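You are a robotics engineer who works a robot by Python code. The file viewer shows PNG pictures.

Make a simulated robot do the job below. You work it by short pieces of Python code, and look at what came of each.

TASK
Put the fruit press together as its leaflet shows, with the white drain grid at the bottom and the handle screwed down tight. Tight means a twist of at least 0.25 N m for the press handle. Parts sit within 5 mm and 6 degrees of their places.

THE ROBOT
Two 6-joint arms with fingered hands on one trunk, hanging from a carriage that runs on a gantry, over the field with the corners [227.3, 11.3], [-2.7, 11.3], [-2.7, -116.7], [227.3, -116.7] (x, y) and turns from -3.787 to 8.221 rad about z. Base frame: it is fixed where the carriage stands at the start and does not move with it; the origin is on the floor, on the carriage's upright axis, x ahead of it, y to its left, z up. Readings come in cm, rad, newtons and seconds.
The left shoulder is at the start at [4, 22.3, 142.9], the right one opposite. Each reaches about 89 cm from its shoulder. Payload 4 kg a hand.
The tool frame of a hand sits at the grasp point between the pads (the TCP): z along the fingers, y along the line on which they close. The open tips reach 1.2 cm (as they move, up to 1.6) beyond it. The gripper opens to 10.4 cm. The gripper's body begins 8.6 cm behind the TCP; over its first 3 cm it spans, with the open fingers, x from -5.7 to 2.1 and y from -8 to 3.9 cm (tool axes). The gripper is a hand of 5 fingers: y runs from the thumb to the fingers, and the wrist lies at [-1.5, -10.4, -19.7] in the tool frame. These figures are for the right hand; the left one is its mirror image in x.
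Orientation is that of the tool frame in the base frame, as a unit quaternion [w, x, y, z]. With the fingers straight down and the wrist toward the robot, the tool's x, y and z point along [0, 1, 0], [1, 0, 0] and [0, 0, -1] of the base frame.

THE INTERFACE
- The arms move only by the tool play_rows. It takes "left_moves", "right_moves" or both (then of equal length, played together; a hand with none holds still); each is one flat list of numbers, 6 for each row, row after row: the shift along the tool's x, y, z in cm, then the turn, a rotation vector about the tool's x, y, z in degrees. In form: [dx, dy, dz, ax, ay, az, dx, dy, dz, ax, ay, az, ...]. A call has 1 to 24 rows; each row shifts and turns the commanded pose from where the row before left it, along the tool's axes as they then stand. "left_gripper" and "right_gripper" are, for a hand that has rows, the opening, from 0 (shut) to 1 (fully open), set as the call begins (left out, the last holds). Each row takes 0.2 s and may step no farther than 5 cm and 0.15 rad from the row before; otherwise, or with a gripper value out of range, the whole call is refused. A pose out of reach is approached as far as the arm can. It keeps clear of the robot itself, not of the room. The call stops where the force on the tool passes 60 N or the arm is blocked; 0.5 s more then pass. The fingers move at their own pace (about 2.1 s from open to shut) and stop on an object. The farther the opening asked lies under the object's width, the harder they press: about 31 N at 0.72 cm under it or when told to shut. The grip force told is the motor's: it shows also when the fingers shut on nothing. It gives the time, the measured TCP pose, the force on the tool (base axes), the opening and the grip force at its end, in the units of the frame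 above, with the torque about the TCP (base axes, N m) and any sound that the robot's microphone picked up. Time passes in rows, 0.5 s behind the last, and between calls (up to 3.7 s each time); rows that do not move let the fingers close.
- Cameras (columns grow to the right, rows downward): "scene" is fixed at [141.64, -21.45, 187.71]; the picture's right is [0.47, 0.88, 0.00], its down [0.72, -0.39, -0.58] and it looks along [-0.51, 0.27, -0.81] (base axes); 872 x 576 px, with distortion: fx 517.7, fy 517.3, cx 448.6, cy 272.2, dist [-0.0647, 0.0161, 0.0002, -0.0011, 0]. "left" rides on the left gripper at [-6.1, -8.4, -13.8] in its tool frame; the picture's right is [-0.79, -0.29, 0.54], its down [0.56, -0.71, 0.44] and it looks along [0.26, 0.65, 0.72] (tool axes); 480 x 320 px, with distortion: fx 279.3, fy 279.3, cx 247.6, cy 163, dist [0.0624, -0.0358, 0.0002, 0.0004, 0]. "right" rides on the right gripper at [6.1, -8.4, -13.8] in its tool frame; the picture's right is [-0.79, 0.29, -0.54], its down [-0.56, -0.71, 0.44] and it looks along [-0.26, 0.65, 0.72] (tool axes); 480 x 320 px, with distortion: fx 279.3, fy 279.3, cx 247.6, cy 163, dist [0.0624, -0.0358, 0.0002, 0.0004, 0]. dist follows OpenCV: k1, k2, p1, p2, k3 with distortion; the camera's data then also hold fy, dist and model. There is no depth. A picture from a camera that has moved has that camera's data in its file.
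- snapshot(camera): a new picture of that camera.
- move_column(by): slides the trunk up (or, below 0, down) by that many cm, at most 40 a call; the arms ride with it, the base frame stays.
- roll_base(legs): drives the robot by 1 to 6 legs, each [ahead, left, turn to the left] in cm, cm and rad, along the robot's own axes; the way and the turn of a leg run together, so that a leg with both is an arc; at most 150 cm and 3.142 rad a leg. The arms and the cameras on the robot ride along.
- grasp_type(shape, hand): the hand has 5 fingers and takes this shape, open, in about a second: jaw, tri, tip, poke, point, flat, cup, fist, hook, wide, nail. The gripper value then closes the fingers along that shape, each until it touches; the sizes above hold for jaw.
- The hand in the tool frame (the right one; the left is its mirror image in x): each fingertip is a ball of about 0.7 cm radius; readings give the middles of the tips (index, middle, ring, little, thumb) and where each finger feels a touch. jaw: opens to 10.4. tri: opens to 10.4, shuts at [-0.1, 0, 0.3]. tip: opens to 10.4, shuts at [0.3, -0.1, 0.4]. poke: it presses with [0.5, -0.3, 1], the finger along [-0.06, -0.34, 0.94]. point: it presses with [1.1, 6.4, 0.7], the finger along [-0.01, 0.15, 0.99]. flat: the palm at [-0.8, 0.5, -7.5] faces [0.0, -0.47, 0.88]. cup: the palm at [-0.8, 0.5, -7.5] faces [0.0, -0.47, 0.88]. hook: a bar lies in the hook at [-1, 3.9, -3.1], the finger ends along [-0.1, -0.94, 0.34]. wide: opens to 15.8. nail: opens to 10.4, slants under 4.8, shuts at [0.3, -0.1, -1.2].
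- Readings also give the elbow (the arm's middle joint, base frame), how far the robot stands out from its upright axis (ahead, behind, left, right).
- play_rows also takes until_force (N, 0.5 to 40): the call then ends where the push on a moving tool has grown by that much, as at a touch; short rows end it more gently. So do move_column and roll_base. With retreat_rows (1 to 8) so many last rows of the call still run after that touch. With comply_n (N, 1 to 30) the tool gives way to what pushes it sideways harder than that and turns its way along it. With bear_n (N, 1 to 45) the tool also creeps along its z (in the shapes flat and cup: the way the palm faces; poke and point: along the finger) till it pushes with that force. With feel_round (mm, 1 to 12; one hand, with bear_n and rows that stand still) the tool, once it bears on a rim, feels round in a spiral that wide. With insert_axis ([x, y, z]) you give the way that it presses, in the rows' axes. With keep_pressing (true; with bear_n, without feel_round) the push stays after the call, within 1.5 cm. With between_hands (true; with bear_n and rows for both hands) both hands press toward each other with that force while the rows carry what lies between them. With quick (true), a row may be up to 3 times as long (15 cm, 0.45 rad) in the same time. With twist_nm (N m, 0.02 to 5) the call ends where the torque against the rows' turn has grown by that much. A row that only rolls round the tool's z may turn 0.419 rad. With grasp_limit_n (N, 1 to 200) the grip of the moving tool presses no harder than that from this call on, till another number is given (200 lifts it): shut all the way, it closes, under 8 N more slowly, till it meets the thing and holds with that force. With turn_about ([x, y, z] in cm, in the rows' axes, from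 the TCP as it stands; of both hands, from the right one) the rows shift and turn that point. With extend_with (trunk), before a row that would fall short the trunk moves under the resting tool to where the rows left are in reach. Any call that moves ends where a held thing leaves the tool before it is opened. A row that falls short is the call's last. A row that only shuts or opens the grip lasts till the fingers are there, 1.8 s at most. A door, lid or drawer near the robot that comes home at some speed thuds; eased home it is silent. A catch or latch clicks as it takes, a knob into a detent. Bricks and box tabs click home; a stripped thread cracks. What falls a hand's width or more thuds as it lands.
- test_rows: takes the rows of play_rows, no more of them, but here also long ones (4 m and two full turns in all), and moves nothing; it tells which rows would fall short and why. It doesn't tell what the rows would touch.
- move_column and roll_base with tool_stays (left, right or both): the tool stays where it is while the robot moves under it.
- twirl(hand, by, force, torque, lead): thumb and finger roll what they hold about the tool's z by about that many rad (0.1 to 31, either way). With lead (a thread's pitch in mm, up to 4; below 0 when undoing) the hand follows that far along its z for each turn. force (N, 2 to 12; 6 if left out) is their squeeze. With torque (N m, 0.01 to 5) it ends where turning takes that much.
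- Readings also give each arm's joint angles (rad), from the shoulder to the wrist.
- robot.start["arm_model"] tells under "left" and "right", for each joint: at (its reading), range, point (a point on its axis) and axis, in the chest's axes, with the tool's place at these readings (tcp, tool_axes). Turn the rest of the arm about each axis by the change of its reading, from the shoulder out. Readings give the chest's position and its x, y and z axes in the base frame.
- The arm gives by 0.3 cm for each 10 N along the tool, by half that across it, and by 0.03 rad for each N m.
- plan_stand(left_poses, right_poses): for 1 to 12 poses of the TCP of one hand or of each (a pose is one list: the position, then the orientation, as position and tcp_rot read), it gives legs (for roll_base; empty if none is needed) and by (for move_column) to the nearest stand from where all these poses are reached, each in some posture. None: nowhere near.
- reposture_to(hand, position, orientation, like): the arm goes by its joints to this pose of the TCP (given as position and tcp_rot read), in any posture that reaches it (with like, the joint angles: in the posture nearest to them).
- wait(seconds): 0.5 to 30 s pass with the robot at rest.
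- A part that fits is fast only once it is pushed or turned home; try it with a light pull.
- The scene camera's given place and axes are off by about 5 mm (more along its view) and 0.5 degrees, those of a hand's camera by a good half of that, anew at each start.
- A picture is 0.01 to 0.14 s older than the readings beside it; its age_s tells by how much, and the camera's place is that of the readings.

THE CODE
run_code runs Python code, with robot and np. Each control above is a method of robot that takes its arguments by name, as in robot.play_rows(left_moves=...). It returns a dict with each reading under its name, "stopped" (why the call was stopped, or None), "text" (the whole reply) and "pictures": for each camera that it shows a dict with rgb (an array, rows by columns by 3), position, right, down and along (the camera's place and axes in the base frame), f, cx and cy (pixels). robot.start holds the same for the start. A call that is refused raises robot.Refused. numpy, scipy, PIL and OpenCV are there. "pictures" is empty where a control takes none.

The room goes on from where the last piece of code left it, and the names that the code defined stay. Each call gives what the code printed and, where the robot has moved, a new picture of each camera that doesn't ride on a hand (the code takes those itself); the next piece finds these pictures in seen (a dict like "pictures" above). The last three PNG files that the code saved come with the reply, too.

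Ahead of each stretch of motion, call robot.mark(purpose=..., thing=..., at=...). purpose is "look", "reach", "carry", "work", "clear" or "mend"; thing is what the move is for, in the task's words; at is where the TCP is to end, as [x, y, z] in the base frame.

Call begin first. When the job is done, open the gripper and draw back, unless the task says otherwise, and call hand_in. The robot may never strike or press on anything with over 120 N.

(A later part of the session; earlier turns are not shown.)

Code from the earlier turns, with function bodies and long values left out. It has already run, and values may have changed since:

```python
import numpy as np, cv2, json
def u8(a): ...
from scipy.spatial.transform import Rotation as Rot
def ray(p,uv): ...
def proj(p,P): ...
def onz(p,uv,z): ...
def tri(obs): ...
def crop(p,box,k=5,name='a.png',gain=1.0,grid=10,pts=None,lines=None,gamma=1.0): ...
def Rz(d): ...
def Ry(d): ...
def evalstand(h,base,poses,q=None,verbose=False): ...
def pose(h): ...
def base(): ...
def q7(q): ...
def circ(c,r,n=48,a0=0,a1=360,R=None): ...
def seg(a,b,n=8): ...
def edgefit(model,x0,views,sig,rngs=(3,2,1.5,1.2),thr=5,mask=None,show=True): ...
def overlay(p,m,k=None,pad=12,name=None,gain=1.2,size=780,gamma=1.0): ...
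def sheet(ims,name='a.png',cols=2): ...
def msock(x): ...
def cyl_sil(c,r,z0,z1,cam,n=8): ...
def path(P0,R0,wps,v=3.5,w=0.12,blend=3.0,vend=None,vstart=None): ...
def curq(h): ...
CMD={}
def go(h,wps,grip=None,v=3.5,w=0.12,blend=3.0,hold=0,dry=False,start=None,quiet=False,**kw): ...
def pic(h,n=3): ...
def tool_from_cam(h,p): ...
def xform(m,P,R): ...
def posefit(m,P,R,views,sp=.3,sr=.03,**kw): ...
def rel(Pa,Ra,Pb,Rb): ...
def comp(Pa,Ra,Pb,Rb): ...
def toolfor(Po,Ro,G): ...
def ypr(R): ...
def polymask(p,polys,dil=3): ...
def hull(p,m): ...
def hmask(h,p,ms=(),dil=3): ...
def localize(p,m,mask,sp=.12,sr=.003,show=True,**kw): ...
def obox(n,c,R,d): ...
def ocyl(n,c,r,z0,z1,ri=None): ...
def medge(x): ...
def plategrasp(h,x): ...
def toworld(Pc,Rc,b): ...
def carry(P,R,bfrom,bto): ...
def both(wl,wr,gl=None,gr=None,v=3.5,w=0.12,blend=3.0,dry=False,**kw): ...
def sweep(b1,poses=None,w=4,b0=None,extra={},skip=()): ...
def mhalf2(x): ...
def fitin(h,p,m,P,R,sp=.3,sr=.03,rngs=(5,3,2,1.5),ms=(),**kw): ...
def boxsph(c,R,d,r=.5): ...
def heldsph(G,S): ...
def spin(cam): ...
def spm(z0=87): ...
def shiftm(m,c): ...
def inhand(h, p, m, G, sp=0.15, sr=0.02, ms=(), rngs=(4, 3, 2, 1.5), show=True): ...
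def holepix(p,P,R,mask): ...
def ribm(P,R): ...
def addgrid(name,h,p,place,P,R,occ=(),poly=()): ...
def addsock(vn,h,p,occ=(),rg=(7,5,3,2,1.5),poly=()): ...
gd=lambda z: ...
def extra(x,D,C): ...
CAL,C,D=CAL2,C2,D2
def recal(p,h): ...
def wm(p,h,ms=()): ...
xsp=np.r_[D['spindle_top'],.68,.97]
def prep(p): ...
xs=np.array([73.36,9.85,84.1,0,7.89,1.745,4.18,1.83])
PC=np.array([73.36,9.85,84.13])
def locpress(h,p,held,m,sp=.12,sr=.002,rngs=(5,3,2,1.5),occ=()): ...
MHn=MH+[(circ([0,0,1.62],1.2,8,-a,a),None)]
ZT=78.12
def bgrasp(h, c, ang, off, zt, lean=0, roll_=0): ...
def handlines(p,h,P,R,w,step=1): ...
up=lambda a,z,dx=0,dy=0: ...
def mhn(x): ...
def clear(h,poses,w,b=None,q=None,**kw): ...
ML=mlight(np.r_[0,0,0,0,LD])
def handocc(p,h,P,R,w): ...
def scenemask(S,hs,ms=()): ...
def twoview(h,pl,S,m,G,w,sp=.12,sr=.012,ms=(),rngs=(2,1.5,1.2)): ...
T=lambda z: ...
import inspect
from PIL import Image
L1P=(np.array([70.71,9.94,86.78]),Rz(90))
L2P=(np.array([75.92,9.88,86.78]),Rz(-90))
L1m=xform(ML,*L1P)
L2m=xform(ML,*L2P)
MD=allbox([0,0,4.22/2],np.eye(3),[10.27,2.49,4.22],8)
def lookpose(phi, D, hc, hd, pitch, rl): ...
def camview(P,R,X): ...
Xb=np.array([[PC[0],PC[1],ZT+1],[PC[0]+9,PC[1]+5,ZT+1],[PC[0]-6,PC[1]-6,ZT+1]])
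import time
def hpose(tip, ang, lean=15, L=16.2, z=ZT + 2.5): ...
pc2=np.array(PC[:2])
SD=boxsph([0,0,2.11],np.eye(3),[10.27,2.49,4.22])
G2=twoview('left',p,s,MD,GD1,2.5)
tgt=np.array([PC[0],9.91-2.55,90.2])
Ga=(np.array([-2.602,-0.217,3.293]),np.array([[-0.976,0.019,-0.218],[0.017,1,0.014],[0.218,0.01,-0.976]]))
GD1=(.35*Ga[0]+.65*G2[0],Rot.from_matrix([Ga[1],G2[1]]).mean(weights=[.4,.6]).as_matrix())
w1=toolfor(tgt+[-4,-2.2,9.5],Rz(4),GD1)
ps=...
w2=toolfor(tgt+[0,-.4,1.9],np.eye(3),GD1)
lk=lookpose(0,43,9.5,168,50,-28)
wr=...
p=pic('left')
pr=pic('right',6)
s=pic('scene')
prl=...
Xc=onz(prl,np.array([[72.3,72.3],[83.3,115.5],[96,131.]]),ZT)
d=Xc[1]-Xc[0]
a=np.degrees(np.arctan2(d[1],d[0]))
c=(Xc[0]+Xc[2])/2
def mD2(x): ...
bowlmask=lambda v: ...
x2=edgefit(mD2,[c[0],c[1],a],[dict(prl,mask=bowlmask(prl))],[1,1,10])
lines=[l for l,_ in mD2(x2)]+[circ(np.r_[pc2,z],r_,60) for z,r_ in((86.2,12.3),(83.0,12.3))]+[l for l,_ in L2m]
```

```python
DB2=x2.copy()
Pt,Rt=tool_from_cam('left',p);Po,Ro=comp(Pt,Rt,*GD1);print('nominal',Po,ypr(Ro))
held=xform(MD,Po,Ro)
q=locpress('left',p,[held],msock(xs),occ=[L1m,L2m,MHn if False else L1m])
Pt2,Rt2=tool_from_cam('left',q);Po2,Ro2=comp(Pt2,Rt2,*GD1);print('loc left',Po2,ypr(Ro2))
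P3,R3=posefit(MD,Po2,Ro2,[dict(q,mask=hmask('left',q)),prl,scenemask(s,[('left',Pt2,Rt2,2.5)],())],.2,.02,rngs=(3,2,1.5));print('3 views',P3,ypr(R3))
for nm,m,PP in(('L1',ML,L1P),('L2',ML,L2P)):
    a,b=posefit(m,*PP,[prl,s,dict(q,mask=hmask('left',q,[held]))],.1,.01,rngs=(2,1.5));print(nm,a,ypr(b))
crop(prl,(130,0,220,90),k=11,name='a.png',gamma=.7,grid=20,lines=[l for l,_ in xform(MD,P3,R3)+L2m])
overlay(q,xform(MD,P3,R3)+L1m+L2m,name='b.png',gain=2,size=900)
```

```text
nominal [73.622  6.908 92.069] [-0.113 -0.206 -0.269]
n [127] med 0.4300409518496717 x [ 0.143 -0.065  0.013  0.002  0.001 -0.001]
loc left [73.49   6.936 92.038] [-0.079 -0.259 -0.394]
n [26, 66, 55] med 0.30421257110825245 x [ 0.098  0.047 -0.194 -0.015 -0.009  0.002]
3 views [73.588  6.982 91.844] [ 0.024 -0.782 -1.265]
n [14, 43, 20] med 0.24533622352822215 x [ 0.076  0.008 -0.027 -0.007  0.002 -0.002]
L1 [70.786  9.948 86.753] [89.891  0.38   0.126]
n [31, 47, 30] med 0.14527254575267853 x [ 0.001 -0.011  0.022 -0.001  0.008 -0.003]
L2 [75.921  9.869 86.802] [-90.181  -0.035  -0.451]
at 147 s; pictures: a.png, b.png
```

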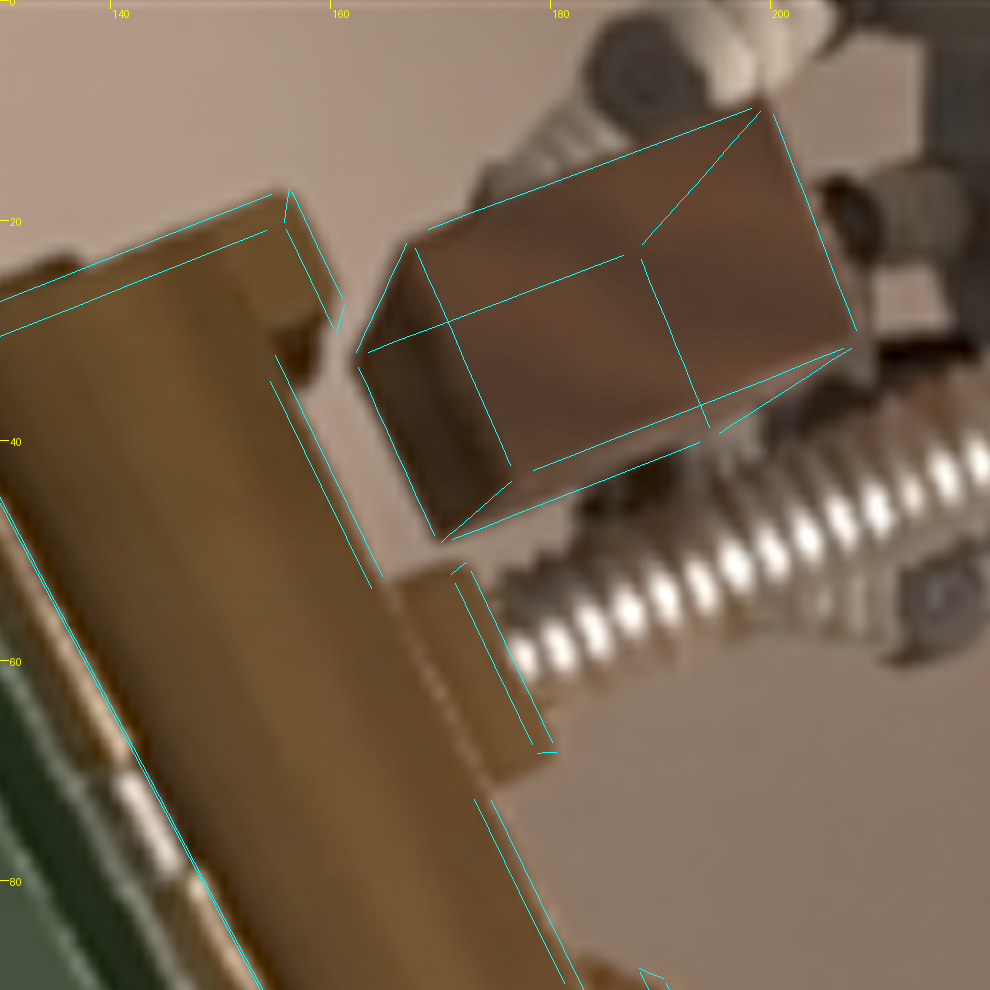

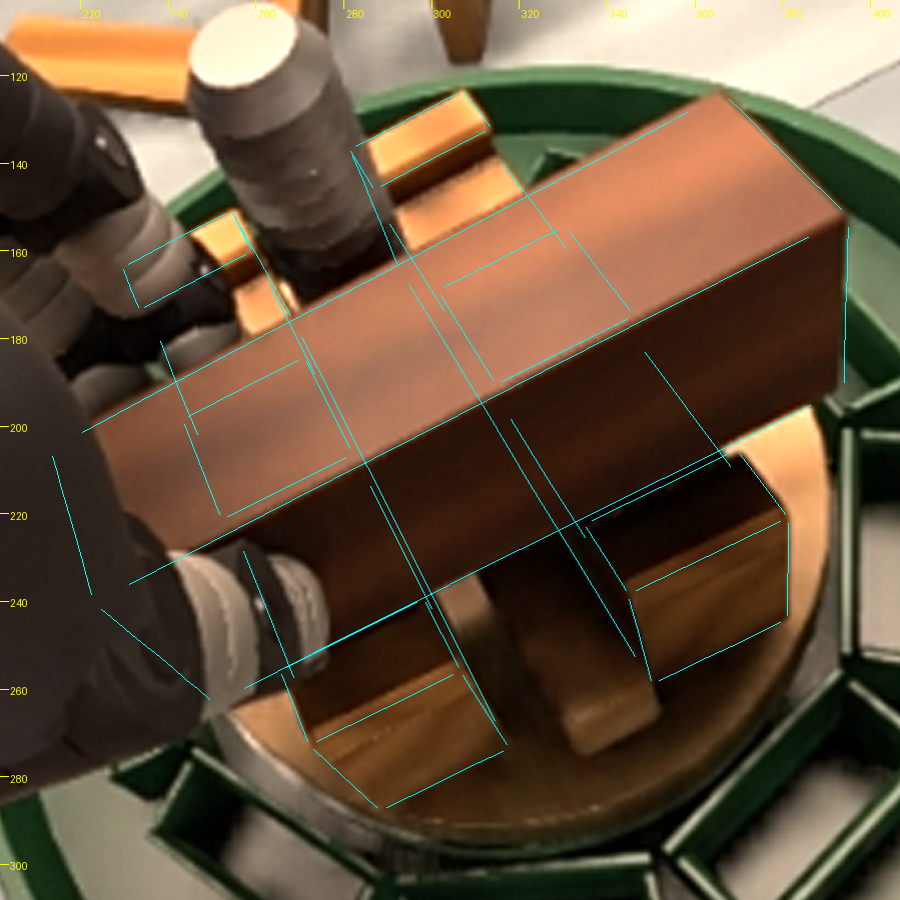

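```python
ys=np.unique(np.round(np.vstack([l for l,_ in ML if l[:,2].min()>4])[:,0],2));print(ys[:3],ys[-3:],[np.round(l[[0,-1]],2).tolist() for l,_ in ML if l[:,2].min()>4 and abs(l[0,0]-l[-1,0])<.01])
Pc,Rc=CMD['left'];Rm=Rot.from_matrix([R3,Ro2]).mean(weights=[.6,.4]).as_matrix()
Gc=rel(Pc,Rc,np.array([73.55,6.97,91.88]),Rm)
tg=np.array([PC[0],7.33,90.2])
a=toolfor(tg+[0,0,1.25],np.eye(3),Gc);b=toolfor(tg+[0,0,-.35],np.eye(3),Gc)
robot.mark(purpose='carry',thing='first dark block',at=list(np.round(b[0]+[0,0,.35],1)))
r=go('left',[a,b],v=.45,blend=.15,until_force=3)
p=pic('left');pr=pic('right',6);s=pic('scene')
prl=dict(prl,rgb=pr['rgb']);prl.pop('_g',None);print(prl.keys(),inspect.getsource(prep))
```

```text
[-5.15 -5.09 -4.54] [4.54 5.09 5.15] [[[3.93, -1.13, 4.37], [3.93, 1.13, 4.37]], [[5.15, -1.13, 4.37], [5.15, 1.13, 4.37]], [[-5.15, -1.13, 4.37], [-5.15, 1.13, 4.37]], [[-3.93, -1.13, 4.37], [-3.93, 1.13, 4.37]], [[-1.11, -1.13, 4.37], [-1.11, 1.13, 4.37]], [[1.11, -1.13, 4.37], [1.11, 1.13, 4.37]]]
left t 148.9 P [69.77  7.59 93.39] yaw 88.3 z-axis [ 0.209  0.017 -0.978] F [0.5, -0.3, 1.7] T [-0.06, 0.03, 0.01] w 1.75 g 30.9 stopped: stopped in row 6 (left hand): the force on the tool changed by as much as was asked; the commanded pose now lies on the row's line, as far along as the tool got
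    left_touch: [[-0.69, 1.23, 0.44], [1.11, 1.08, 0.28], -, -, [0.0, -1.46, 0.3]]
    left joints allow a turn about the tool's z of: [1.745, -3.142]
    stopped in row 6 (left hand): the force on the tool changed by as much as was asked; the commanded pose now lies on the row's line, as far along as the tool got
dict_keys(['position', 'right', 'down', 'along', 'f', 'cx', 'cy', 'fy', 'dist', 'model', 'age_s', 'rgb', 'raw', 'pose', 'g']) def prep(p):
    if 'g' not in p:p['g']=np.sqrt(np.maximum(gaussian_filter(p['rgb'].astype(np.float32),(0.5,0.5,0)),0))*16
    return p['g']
at 149 s; pictures: scene
```

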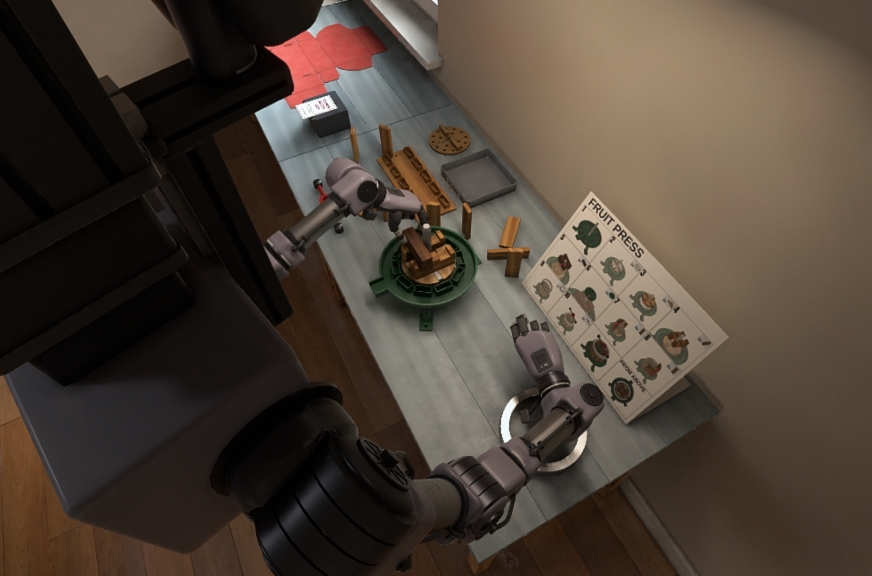

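```python
def relook(pr,extra=(),ref=None,sp=.15,sr=.004):
    m=L1m+L2m+[(circ(np.r_[pc2,86.2],12.05,40),lambda X,c:(X[:,0]>PC[0]+3))]
    return localize(pr,m,hmask('right',pr,list(extra)),sp=sp,sr=sr)
held=xform(MD,tg,np.eye(3))
prl=relook(pr,[held])
q=locpress('left',p,[held],msock(xs),occ=[L1m,L2m])
Pt2,Rt2=tool_from_cam('left',q)
P3,R3=posefit(MD,tg,np.eye(3),[dict(q,mask=hmask('left',q)),dict(prl,mask=polymask(prl,[hull(prl,L2m)],1)),scenemask(s,[('left',Pt2,Rt2,2.5)],())],.2,.02,rngs=(3,2,1.5));print('3 views',P3,ypr(R3))
crop(prl,(130,0,220,90),k=11,name='a.png',gamma=.7,grid=20)
overlay(q,xform(MD,P3,R3),name='b.png',gain=2,size=900)
```

```text
n [44] med 0.2394465489907189 x [-0.159  0.033  0.19  -0.005 -0.001 -0.003]
n [129] med 0.4100112877414348 x [ 0.076 -0.001  0.033  0.001  0.001 -0.001]
n [30, 30, 52] med 0.28271089773933006 x [-0.116  0.072  0.224 -0.001  0.004  0.008]
3 views [73.244  7.402 90.424] [ 0.484  0.247 -0.05 ]
at 149 s; pictures: a.png, b.png
```

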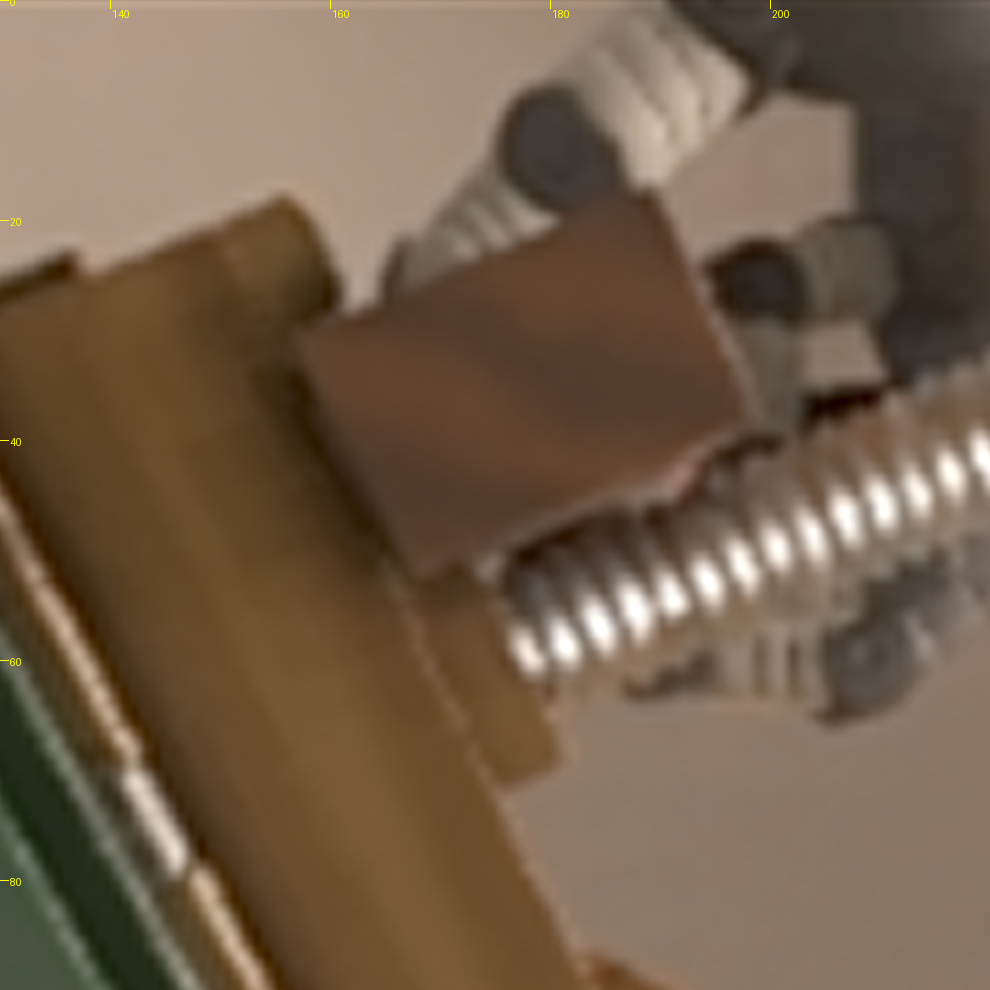

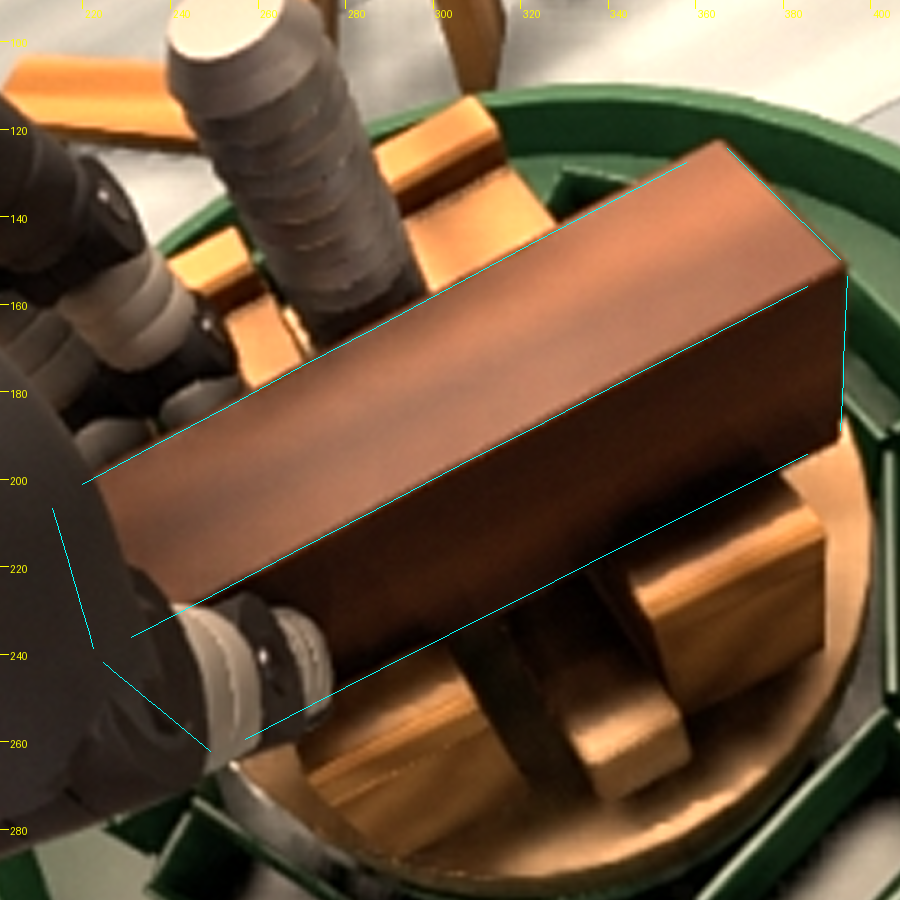

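```python
D1P=(np.array([73.26,7.39,90.28]),np.eye(3));D1m=xform(MD,*D1P);obox('D1',(73.26,7.39,92.39),np.eye(3),(10.27,2.49,4.22))
def onplane(v,uv,n,X0):
    d=ray(v,np.array(uv,float));d=d if isinstance(d,np.ndarray) else d[1]
    t=((X0-v['position'])@n)/(d@n);return v['position']+d*t[:,None]
er=Rz(330)[:,0];el=Rz(330)[:,1];O=np.r_[pc2,ZT]
for w in(1.6,1.8,2.0,2.2,2.4):
    o=[]
    for uv,sg in(([[19,36],[80,34]],-1),([[24.5,49],[88,46]],1),([[39,61],[94,61]],1)):
        X=onplane(prl,uv,el,O+el*sg*w/2)-O;o.append(np.c_[X@er,X[:,2]].round(2).tolist())
    print(w,o)
X=onz(prl,np.array([[0,17.],[9,43],[43,69.5]]),ZT+.4)-O;print(np.c_[X@er,X@el])
def mb(x):return [(circ(np.r_[pc2,x[0]],x[1],90),lambda X,c:(X[:,0]>PC[0]+1)),(circ(np.r_[pc2,x[2]],x[3],90),lambda X,c:(X[:,0]>PC[0]+4))]
xb=edgefit(mb,[86.2,12.0,83.3,11.4],[prl],[.3,.4,.3,.5]);print(xb)
crop(prl,(0,0,220,200),k=6,name='a.png',gamma=.7,grid=20,lines=[l for l,_ in mb(xb)])
crop(s,(350,250,420,320),k=12,name='b.png',gamma=.7,lines=[l for l,_ in mb(xb)])
```

```text
1.6 [[[12.36, 0.45], [9.94, 4.85]], [[12.63, 0.49], [10.06, 5.03]], [[10.6, 0.48], [7.6, 4.5]]]
1.8 [[[12.25, 0.41], [9.82, 4.83]], [[12.75, 0.53], [10.19, 5.05]], [[10.73, 0.52], [7.74, 4.52]]]
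2.0 [[[12.14, 0.37], [9.7, 4.81]], [[12.87, 0.57], [10.32, 5.07]], [[10.86, 0.56], [7.89, 4.54]]]
2.2 [[[12.03, 0.33], [9.57, 4.79]], [[12.99, 0.61], [10.46, 5.09]], [[10.99, 0.61], [8.03, 4.57]]]
2.4 [[[11.91, 0.29], [9.45, 4.77]], [[13.11, 0.66], [10.59, 5.11]], [[11.12, 0.65], [8.18, 4.59]]]
[[14.302 -1.34 ]
 [14.839  1.662]
 [10.384  1.599]]
n [53] med 0.18863960820857967 x [86.202 11.857 83.152 10.953]
[86.202 11.857 83.152 10.953]
at 149 s; pictures: a.png, b.png
```

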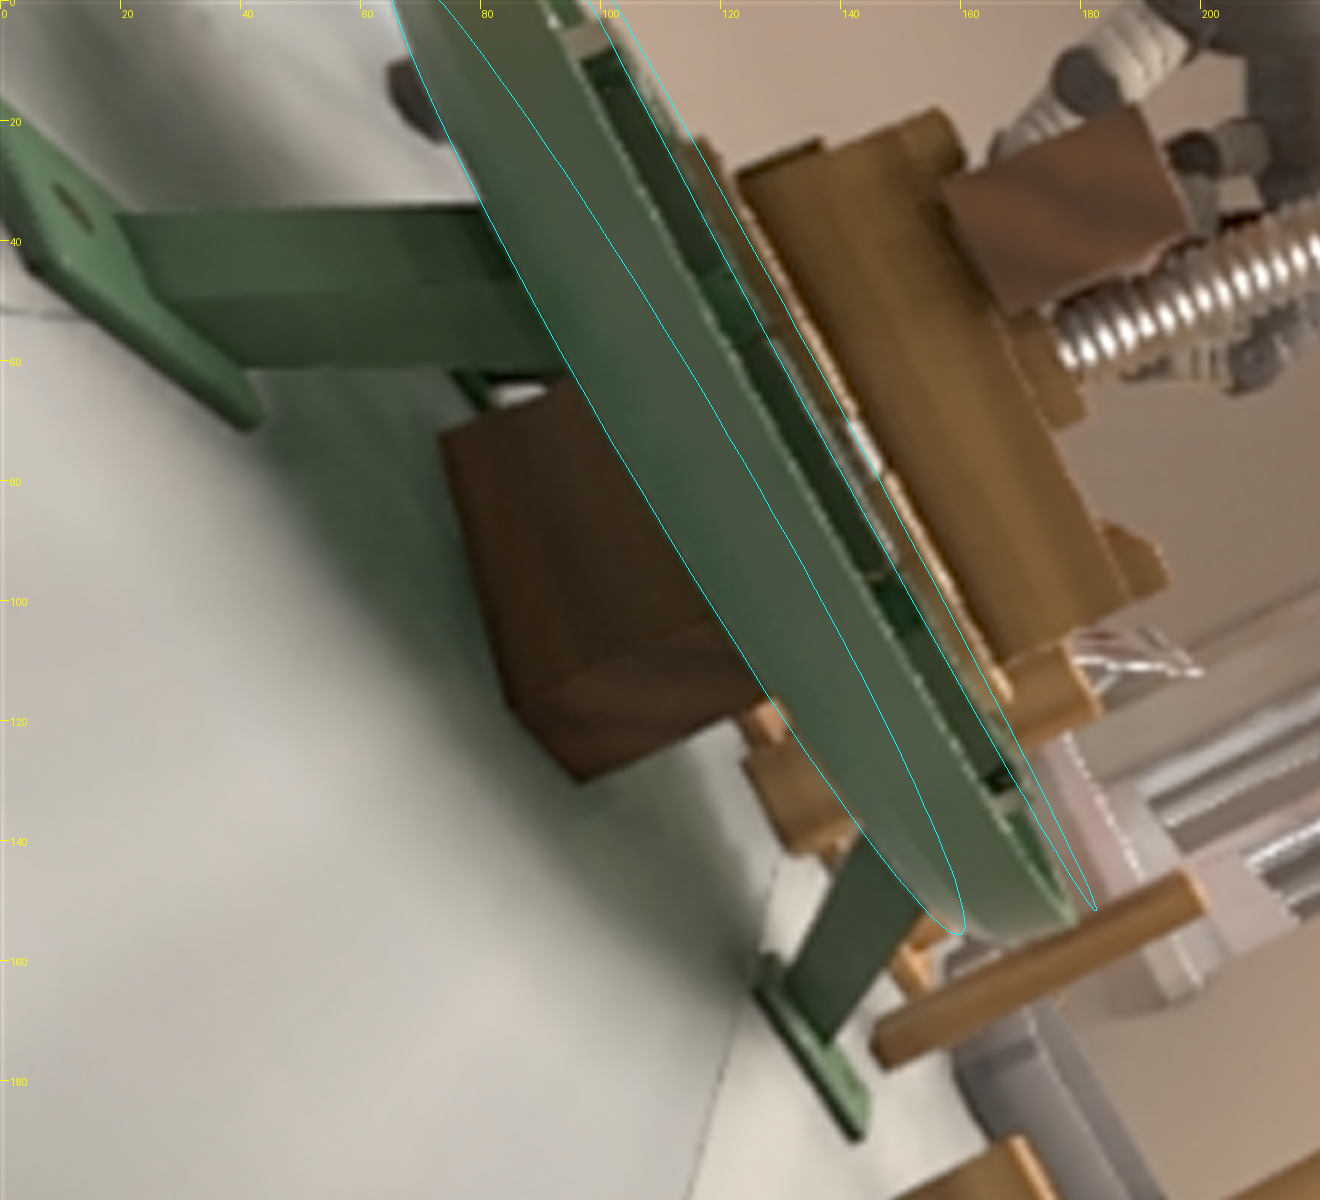

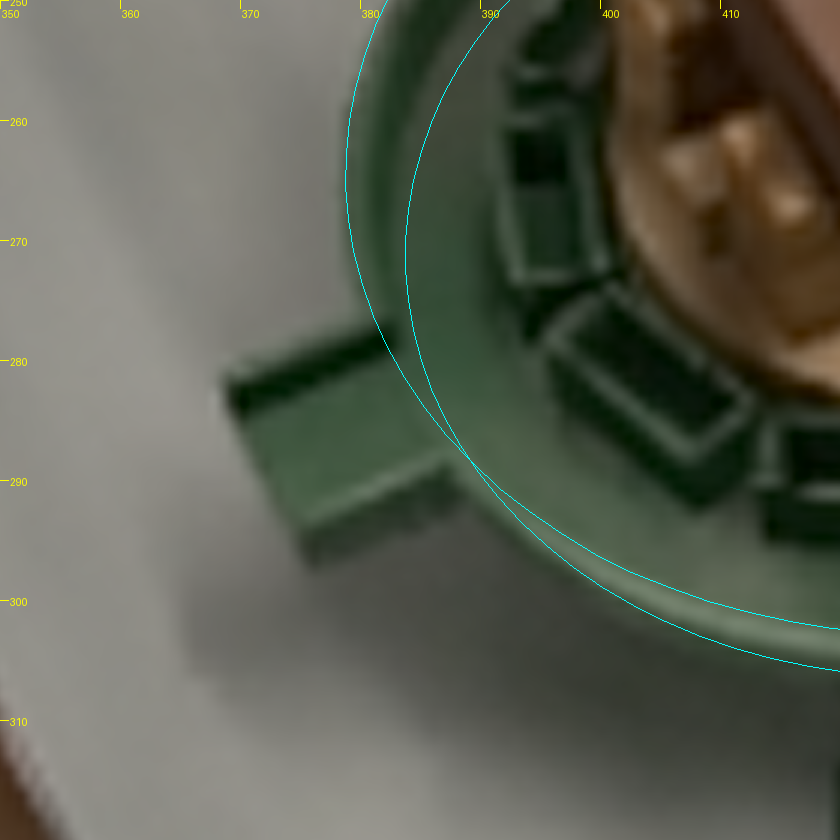

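```python
print([ (k,type(v)) for k,v in (C.items() if isinstance(C,dict) else enumerate(C))])
hc=np.array([[37.5,-4.3,80.3]])
ims=[];names=[]
allv=dict(C) if isinstance(C,dict) else dict(enumerate(C));allv['s']=s
for k,v in allv.items():
    u=proj(v,hc)[0];H,W=v['rgb'].shape[:2]
    if 0<u[0]<W and 0<u[1]<H:
        D=np.linalg.norm(hc[0]-v['position']);rr=13*v['f']/D;print(k,u,D,v['position'])
        ims.append(crop(v,(u[0]-rr,u[1]-rr,u[0]+rr,u[1]+rr),k=300/rr,name=None,gamma=.7,grid=20).resize((600,600)));names.append(k)
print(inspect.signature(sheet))
W=Image.new('RGB',(1800,1200))
for i,im in enumerate(ims[:6]):W.paste(im,(600*(i%3),600*(i//3)))
W.save('a.png');print(names)
```

```text
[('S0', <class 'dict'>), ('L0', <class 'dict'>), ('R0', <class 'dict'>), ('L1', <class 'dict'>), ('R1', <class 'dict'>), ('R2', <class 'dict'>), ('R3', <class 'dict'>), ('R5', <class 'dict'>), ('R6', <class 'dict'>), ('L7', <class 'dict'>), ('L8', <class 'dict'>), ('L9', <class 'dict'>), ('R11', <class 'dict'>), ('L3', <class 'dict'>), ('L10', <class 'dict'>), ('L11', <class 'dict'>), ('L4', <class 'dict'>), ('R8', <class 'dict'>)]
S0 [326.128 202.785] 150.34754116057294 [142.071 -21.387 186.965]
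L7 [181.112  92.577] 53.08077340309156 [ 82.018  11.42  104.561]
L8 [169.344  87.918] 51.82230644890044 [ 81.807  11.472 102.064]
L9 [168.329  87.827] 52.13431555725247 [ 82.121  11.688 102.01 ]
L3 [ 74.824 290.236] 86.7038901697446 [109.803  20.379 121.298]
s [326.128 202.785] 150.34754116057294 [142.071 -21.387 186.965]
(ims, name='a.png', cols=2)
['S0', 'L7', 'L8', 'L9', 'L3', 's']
at 149 s; pictures: a.png
```

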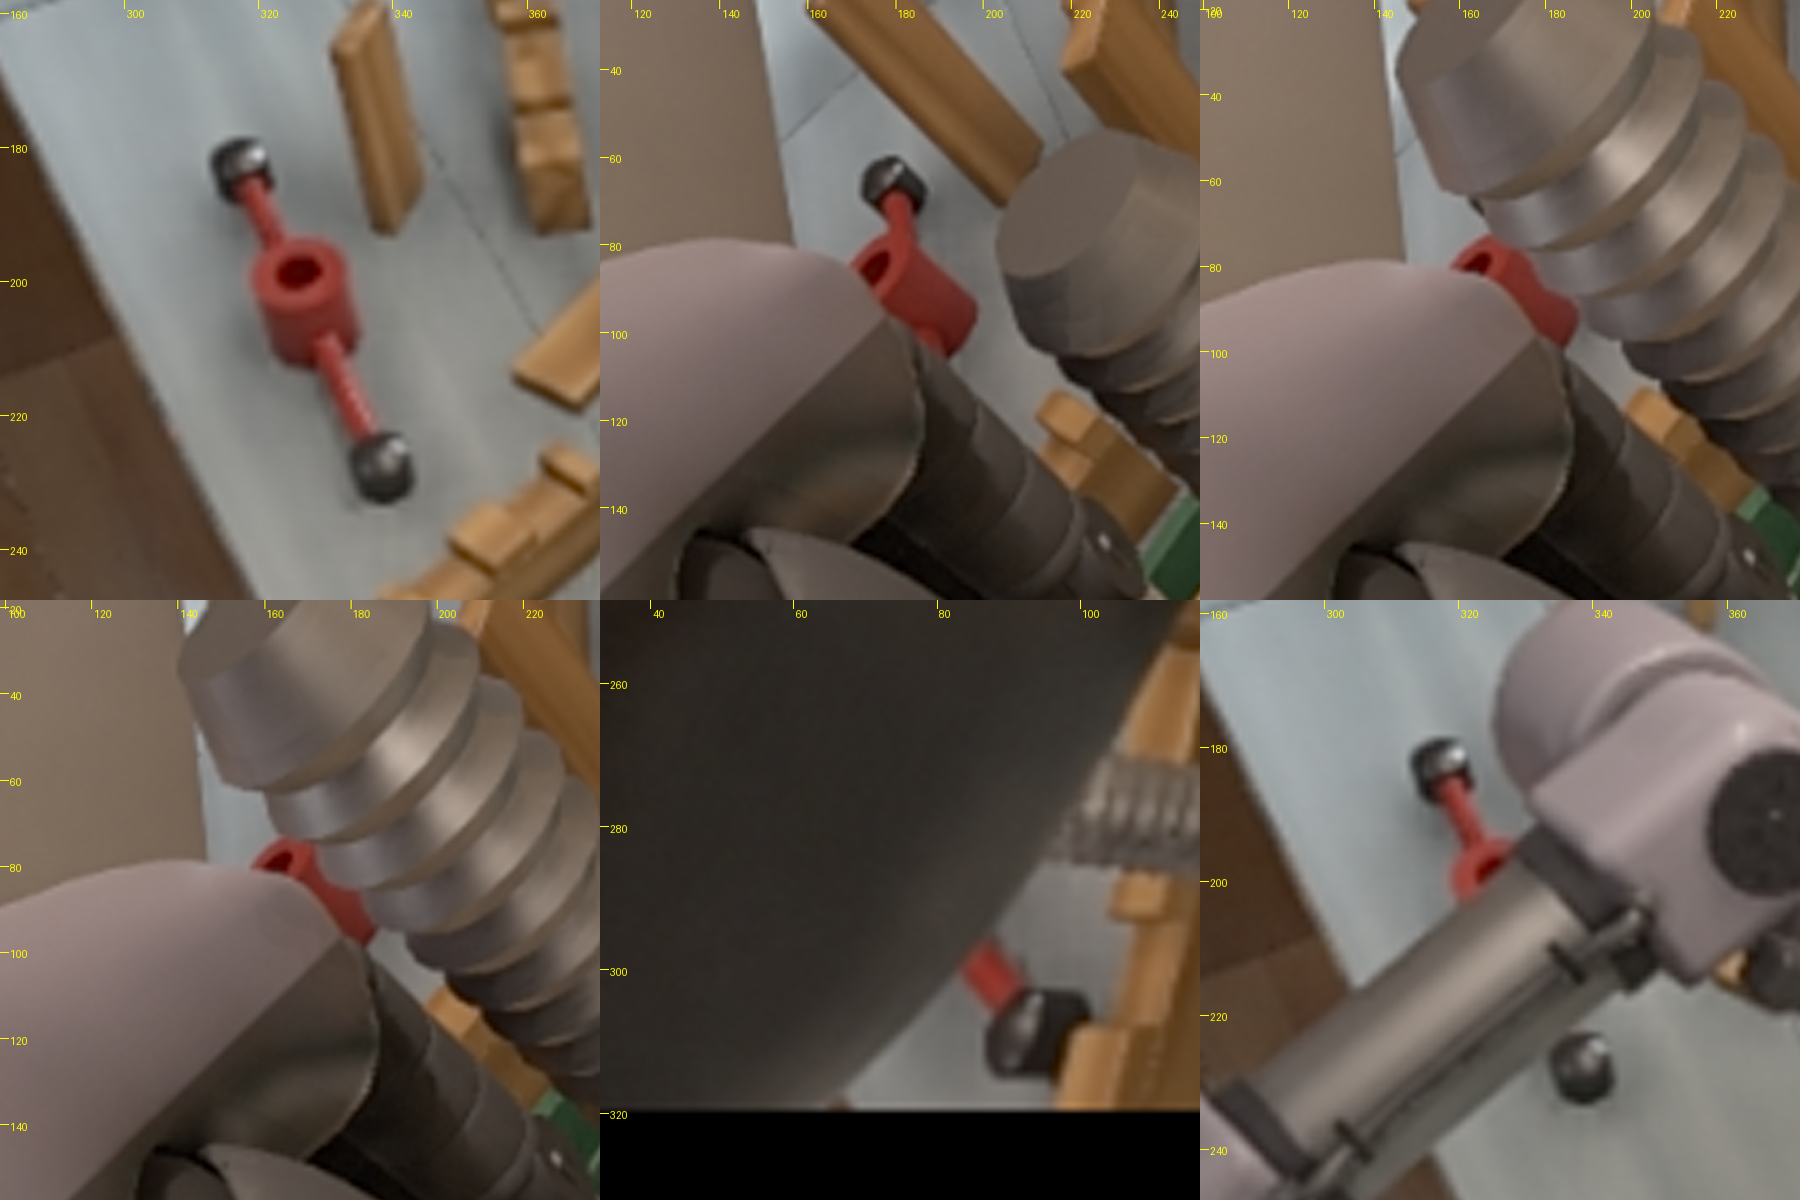

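```python
kl=tri([(C['S0'],(317.5,183.3)),(C['L7'],(179.5,66.5))]);print('left knob',kl)
kr=tri([(C['S0'],(338.5,227.7)),(prl,(70,15))]);print('right knob',kr)
ht=tri([(C['S0'],(326,198.3)),(C['L7'],(175.5,85.8))]);print('hub top',ht)
ims=[crop(C['L7'],(160,52,210,102),k=14,name=None,gamma=.7),crop(prl,(50,0,90,40),k=17.5,name=None,gamma=.7),crop(C['S0'],(305,175,365,235),k=700/60,name=None,gamma=.7),crop(C['L3'],(80,290,110,320),k=700/30,name=None,gamma=.7)]
sheet(ims)
```

```text
left knob (array([28.143, -3.679, 79.586]), [array([ 0.09, -0.23]), array([0.01, 0.38])])
right knob (array([46.818, -4.595, 78.993]), [array([-0.76,  0.76]), array([1.45, 1.3 ])])
hub top (array([37.486, -4.015, 81.936]), [array([-0.02,  0.06]), array([-0.01, -0.11])])
at 149 s; pictures: a.png
```

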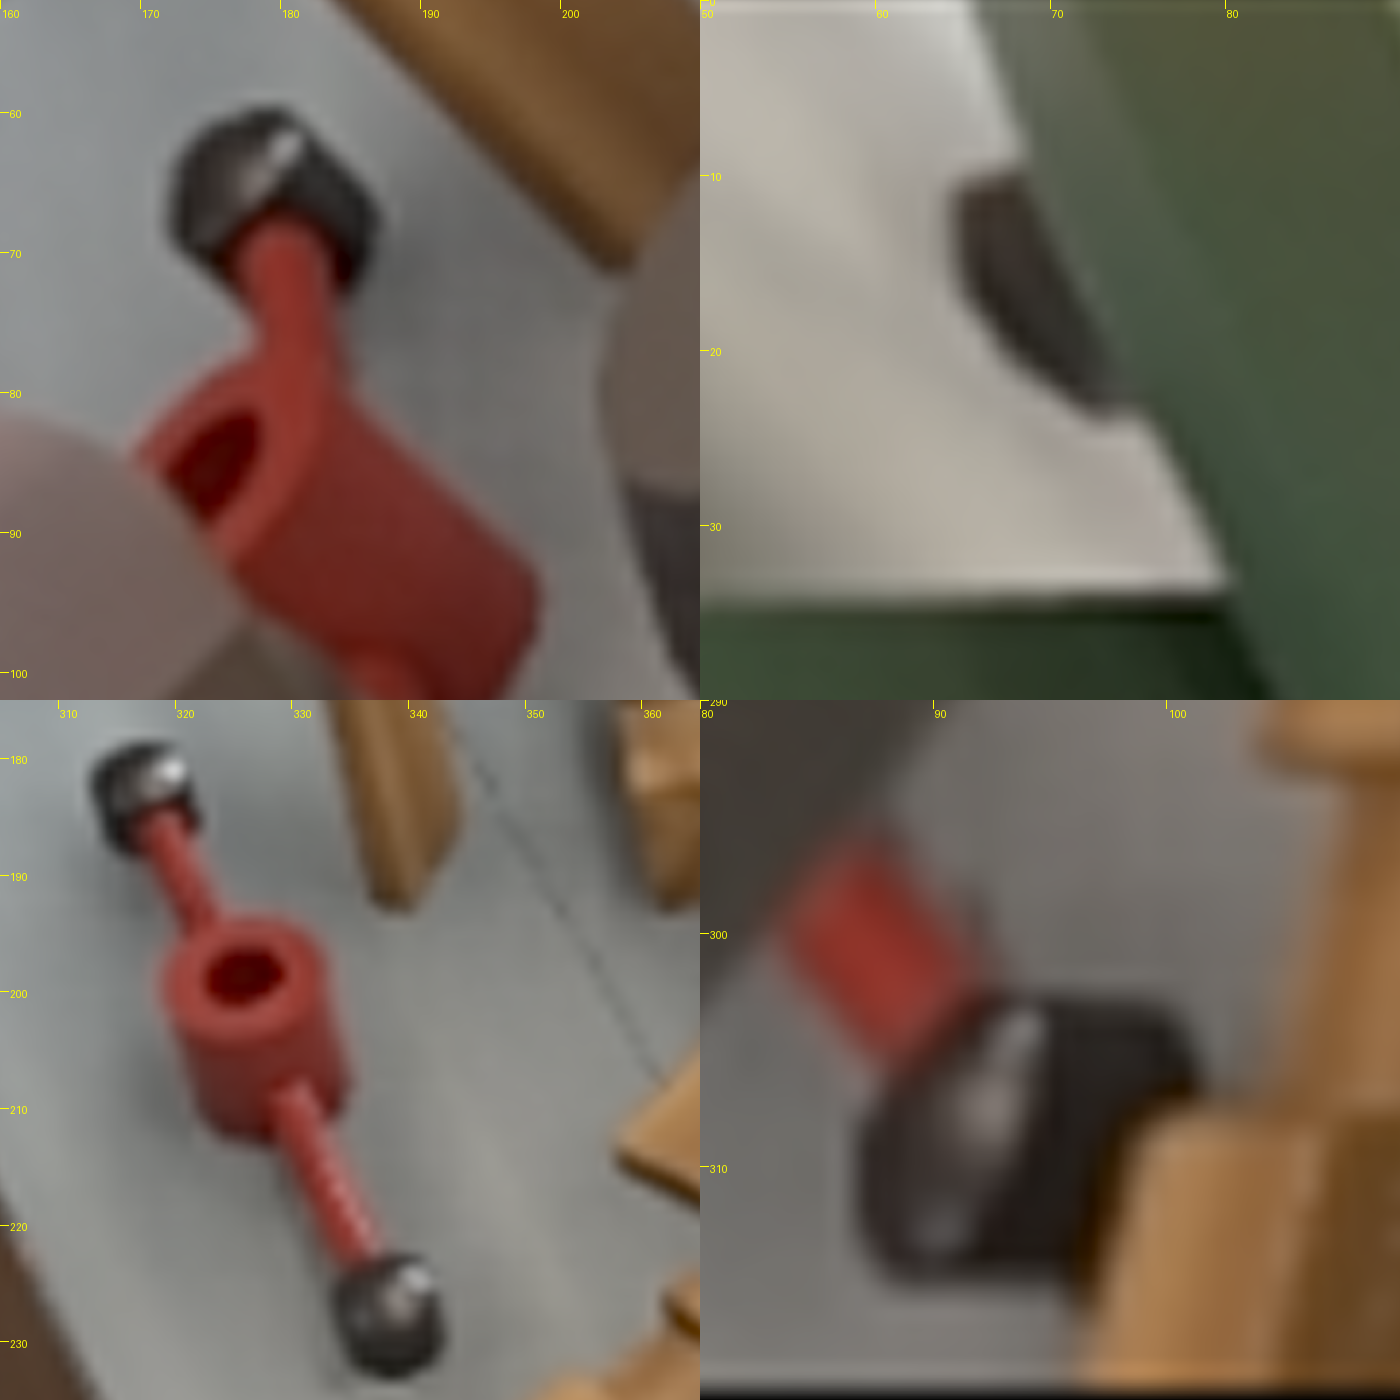

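```python
def hmodel(x,cam,P=None,R=None):
    # x: cx,cy,yaw, hub r,h, hole r, half length, knob r,z0,z1, rod r,z
    if P is None:P=np.array([x[0],x[1],ZT]);R=Rz(x[2])
    c=R.T@(cam-P);m=[]
    def nearv(cc):return lambda X,cp:(((cp-X)@R)[:,:2]*((X-P)@R-cc)[:,:2]).sum(1)>0
    m+=[(circ(np.array([0,0,x[4]]),x[3]-.05,28),None),(circ(np.array([0,0,x[4]]),x[5],16),None),(circ(np.zeros(3),x[3],28),nearv(np.zeros(3)))]
    m+=cyl_sil(np.zeros(3),x[3],.2,x[4]-.2,c,6)
    for sg in(-1,1):
        k=np.array([sg*x[6],0,0])
        m+=cyl_sil(k,x[7],x[8]+.2,x[9]-.5,c,4)+[(circ(k+[0,0,x[8]],x[7]-.1,20),nearv(k))]
        v=np.array([0,c[1],c[2]-x[11]]);v/=np.linalg.norm(v);n=np.cross([1,0,0],v)
        for s2 in(-1,1):m.append((seg(np.array([sg*3.6,0,x[11]])+s2*n*x[10],np.array([sg*(x[6]-2),0,x[11]])+s2*n*x[10],6),None))
    return [(l@R.T+P,nn) for l,nn in m]
def multi(fm,x0,views,sig,**kw):
    # view-dependent model: every view gets its own lines
    def model(x):
        o=[]
        for v in views:
            for l,nn in fm(x,v['position']):
                o.append((l,(lambda nn,c:lambda X,cp:(np.ones(len(X),bool) if nn is None else nn(X,cp))&(np.linalg.norm(cp-c)<1e-6))(nn,v['position'])))
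        return o
    return edgefit(model,x0,views,sig,**kw)
vL7=dict(C['L7']);vL7['mask']=hmask('left',vL7)
xH=multi(hmodel,[37.5,-4.05,-2,2.05,3.9,1.0,9.4,1.3,.4,2.8,.6,1.6],[C['S0'],vL7],[.5,.5,3,.2,.4,.2,.4,.2,.4,.4,.15,.5],rngs=(2,1.5,1.2))
sheet([crop(v,b,k=700/(b[2]-b[0]),name=None,gamma=.7,lines=[l for l,_ in hmodel(xH,v['position'])]) for v,b in((C['L7'],(160,52,210,102)),(C['S0'],(305,175,365,235)),(prl,(50,0,90,40)),(C['L3'],(80,290,110,320)))])
```

```text
n [90, 38] med 0.1326518030889488 x [37.649 -4.129 -1.952  1.987  3.921  0.936  9.407  1.262  0.418  2.8    0.589  1.39 ]
at 149 s; pictures: a.png
```

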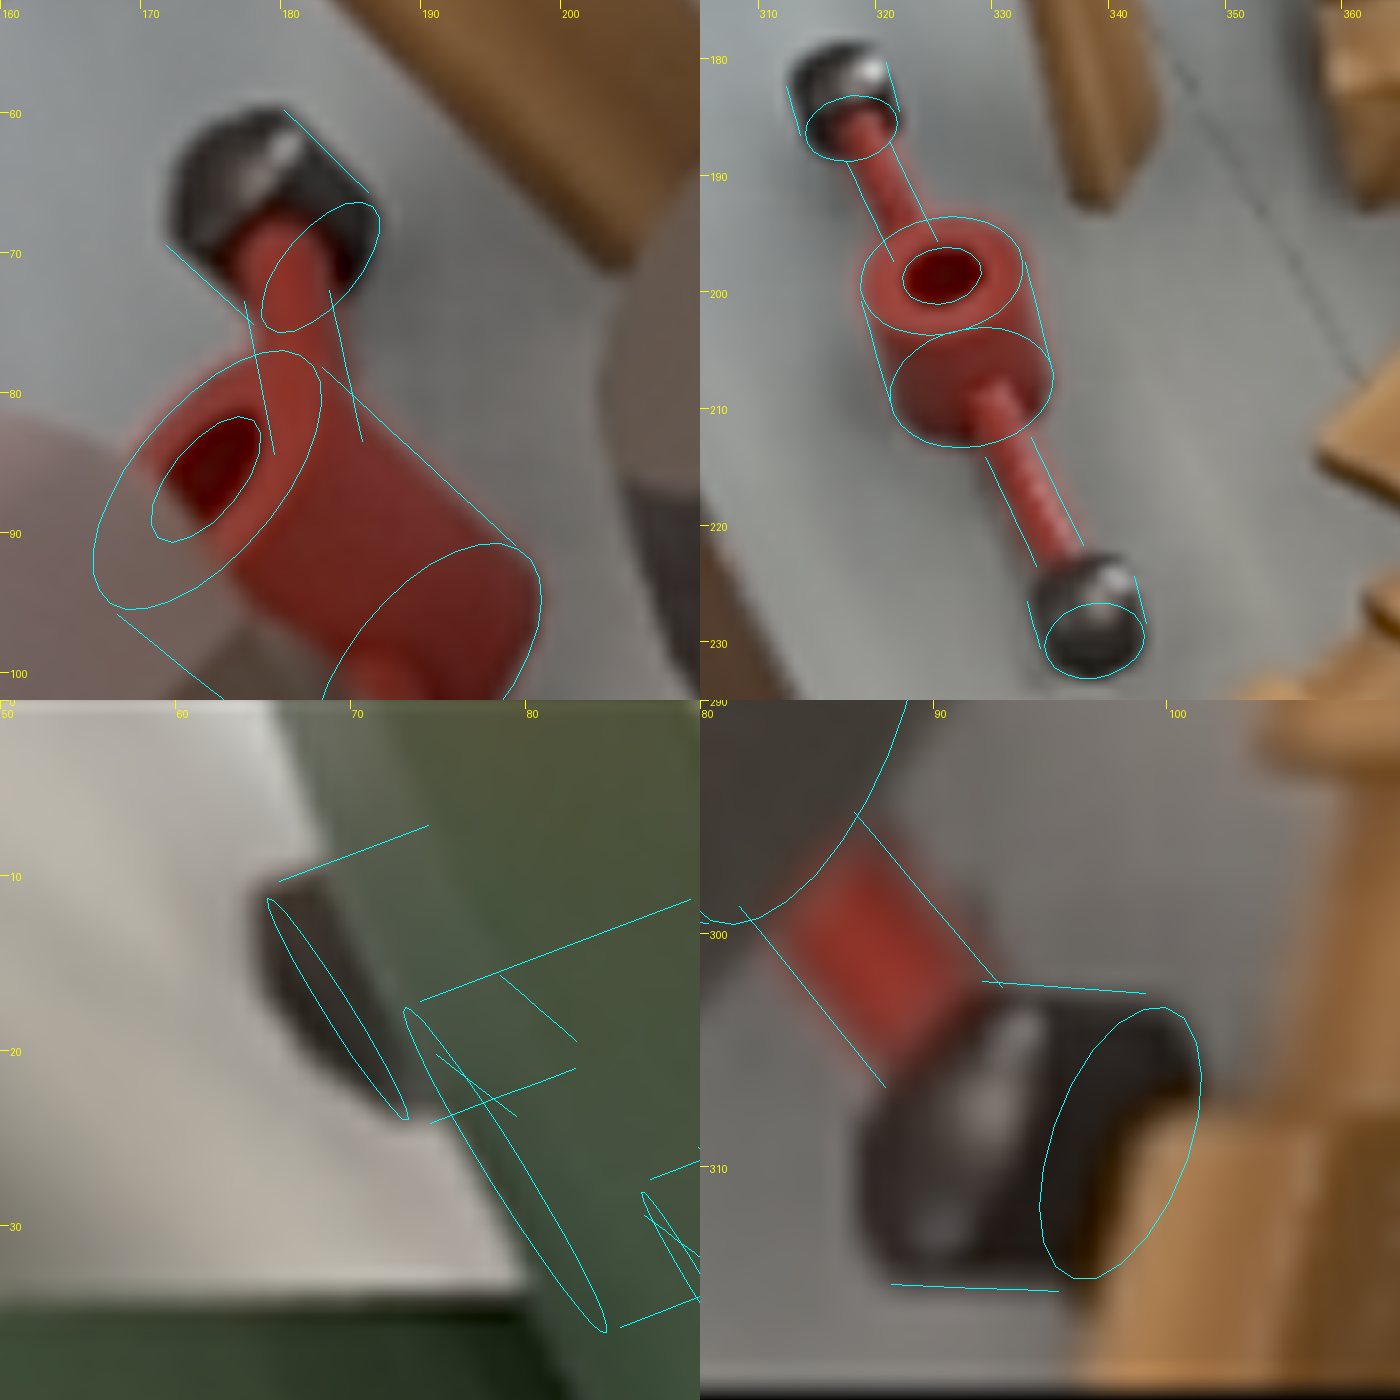

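```python
xH[7:12]=[1.25,.2,2.6,.56,1.4]
ocyl('bowl',pc2,10.95,83.1,84.2);ocyl('bowl2',pc2,11.6,83.6,84.4);ocyl('rim',pc2,11.95,84.1,86.2,11.2)
obox('spout',(73.36,-3.3,84.4),np.eye(3),(4.2,4.6,2.4))
for a in(90,210,330):
    obox('leg%d'%a,O+Rz(a)@[9.95,0,2.6],Rz(a)@Ry(-33),(1.9,1.5,6.6));obox('foot%d'%a,O+Rz(a)@[12.55,0,.23],Rz(a),(4.4,3.05,.46))
obox('DB2',(DB2[0],DB2[1],ZT+2.11),Rz(DB2[2]),(10.27,2.49,4.22))
SH=np.vstack([[[x,0,1.4,.56] for x in np.arange(-8,8.1,.5)],[[9.4*sg,0,1.4,1.25] for sg in(-1,1)],[[1.5*np.cos(a),1.5*np.sin(a),z,.5] for a in np.arange(0,6.28,.35) for z in(.5,1.5,2.5,3.4)]])
LEAN=20
def htool(c,ang):return bgrasp('left',np.array(c[:2],float),ang+180,6.85,ZT+1.72,LEAN)
hp=htool(xH[:2],xH[2]);GH=rel(*hp,np.r_[xH[:2],ZT],Rz(xH[2]))
ud=Rz(DB2[2])[:2,0]
def hk(s_,al):
    K=DB2[:2]+ud*(s_-5.135-1.25);return htool(K-9.4*Rz(al)[:2,0],al)
seq=[htool([42,-5.5],0),htool([53,-5.5],22),htool([60.5,-4.3],52),hk(-.8,62),hk(5,58),hk(9.8,50)]
print([np.round(g[0],1).tolist() for g in seq])
ps=path(*hp,seq,v=1,w=.05)
print(clear('left',[up(hp,z) for z in(12,8,4,0)],2.6,skip=['handle'],top=5))
print(clear('left',ps,1.1,skip=['handle','table','DB2'],extra=heldsph(GH,SH),top=8))
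lkc=pose('right')
t=time.time();res=[]
for x in(86,91,96):
  for y in(-48,-43,-38):
    for hd in(80,87,94):
      for z in (143,138,133):
        B=(x,y,hd,z)
        a=evalstand('left',B,[up(hp,14),hp]+seq)[0]
        if a<.08:continue
        res.append((round(a,2),round(evalstand('right',B,[lkc])[0],2),B))
res.sort(reverse=True);[print(r_) for r_ in res[:20]];print(time.time()-t)
```

```text
[[35.2, -5.5, 79.8], [46.6, -8.1, 79.8], [56.3, -9.7, 79.8], [60.2, -8.1, 79.8], [64.1, -4.5, 79.8], [66.4, -0.6, 79.8]]
[(0.35, 'table', 'middle', 3), (0.98, 's6', 'index', 2), (9.49, 's5', 'palm', 3), (11.53, 'labelbox', 'palm', 3), (12.05, 'f2', 'index', 3)]
[(-0.01, 'leg210', 'held', 28), (0.01, 'rim', 'index', 42), (0.12, 'foot210', 'held', 26), (0.22, 'bowl2', 'index', 42), (0.69, 's6', 'index', 2), (0.73, 'bowl', 'index', 42), (1.84, 'spout', 'thumb', 42), (1.98, 'plates', 'held', 42)]
(np.float64(0.15), -1, (91, -48, 94, 133))
(np.float64(0.13), np.float64(0.28), (91, -43, 94, 133))
(np.float64(0.1), -1, (91, -43, 94, 138))
(np.float64(0.1), -1, (86, -38, 94, 143))
(np.float64(0.08), -1, (86, -48, 94, 138))
3.6065144538879395
at 149 s; pictures: none, as the robot has not moved
```

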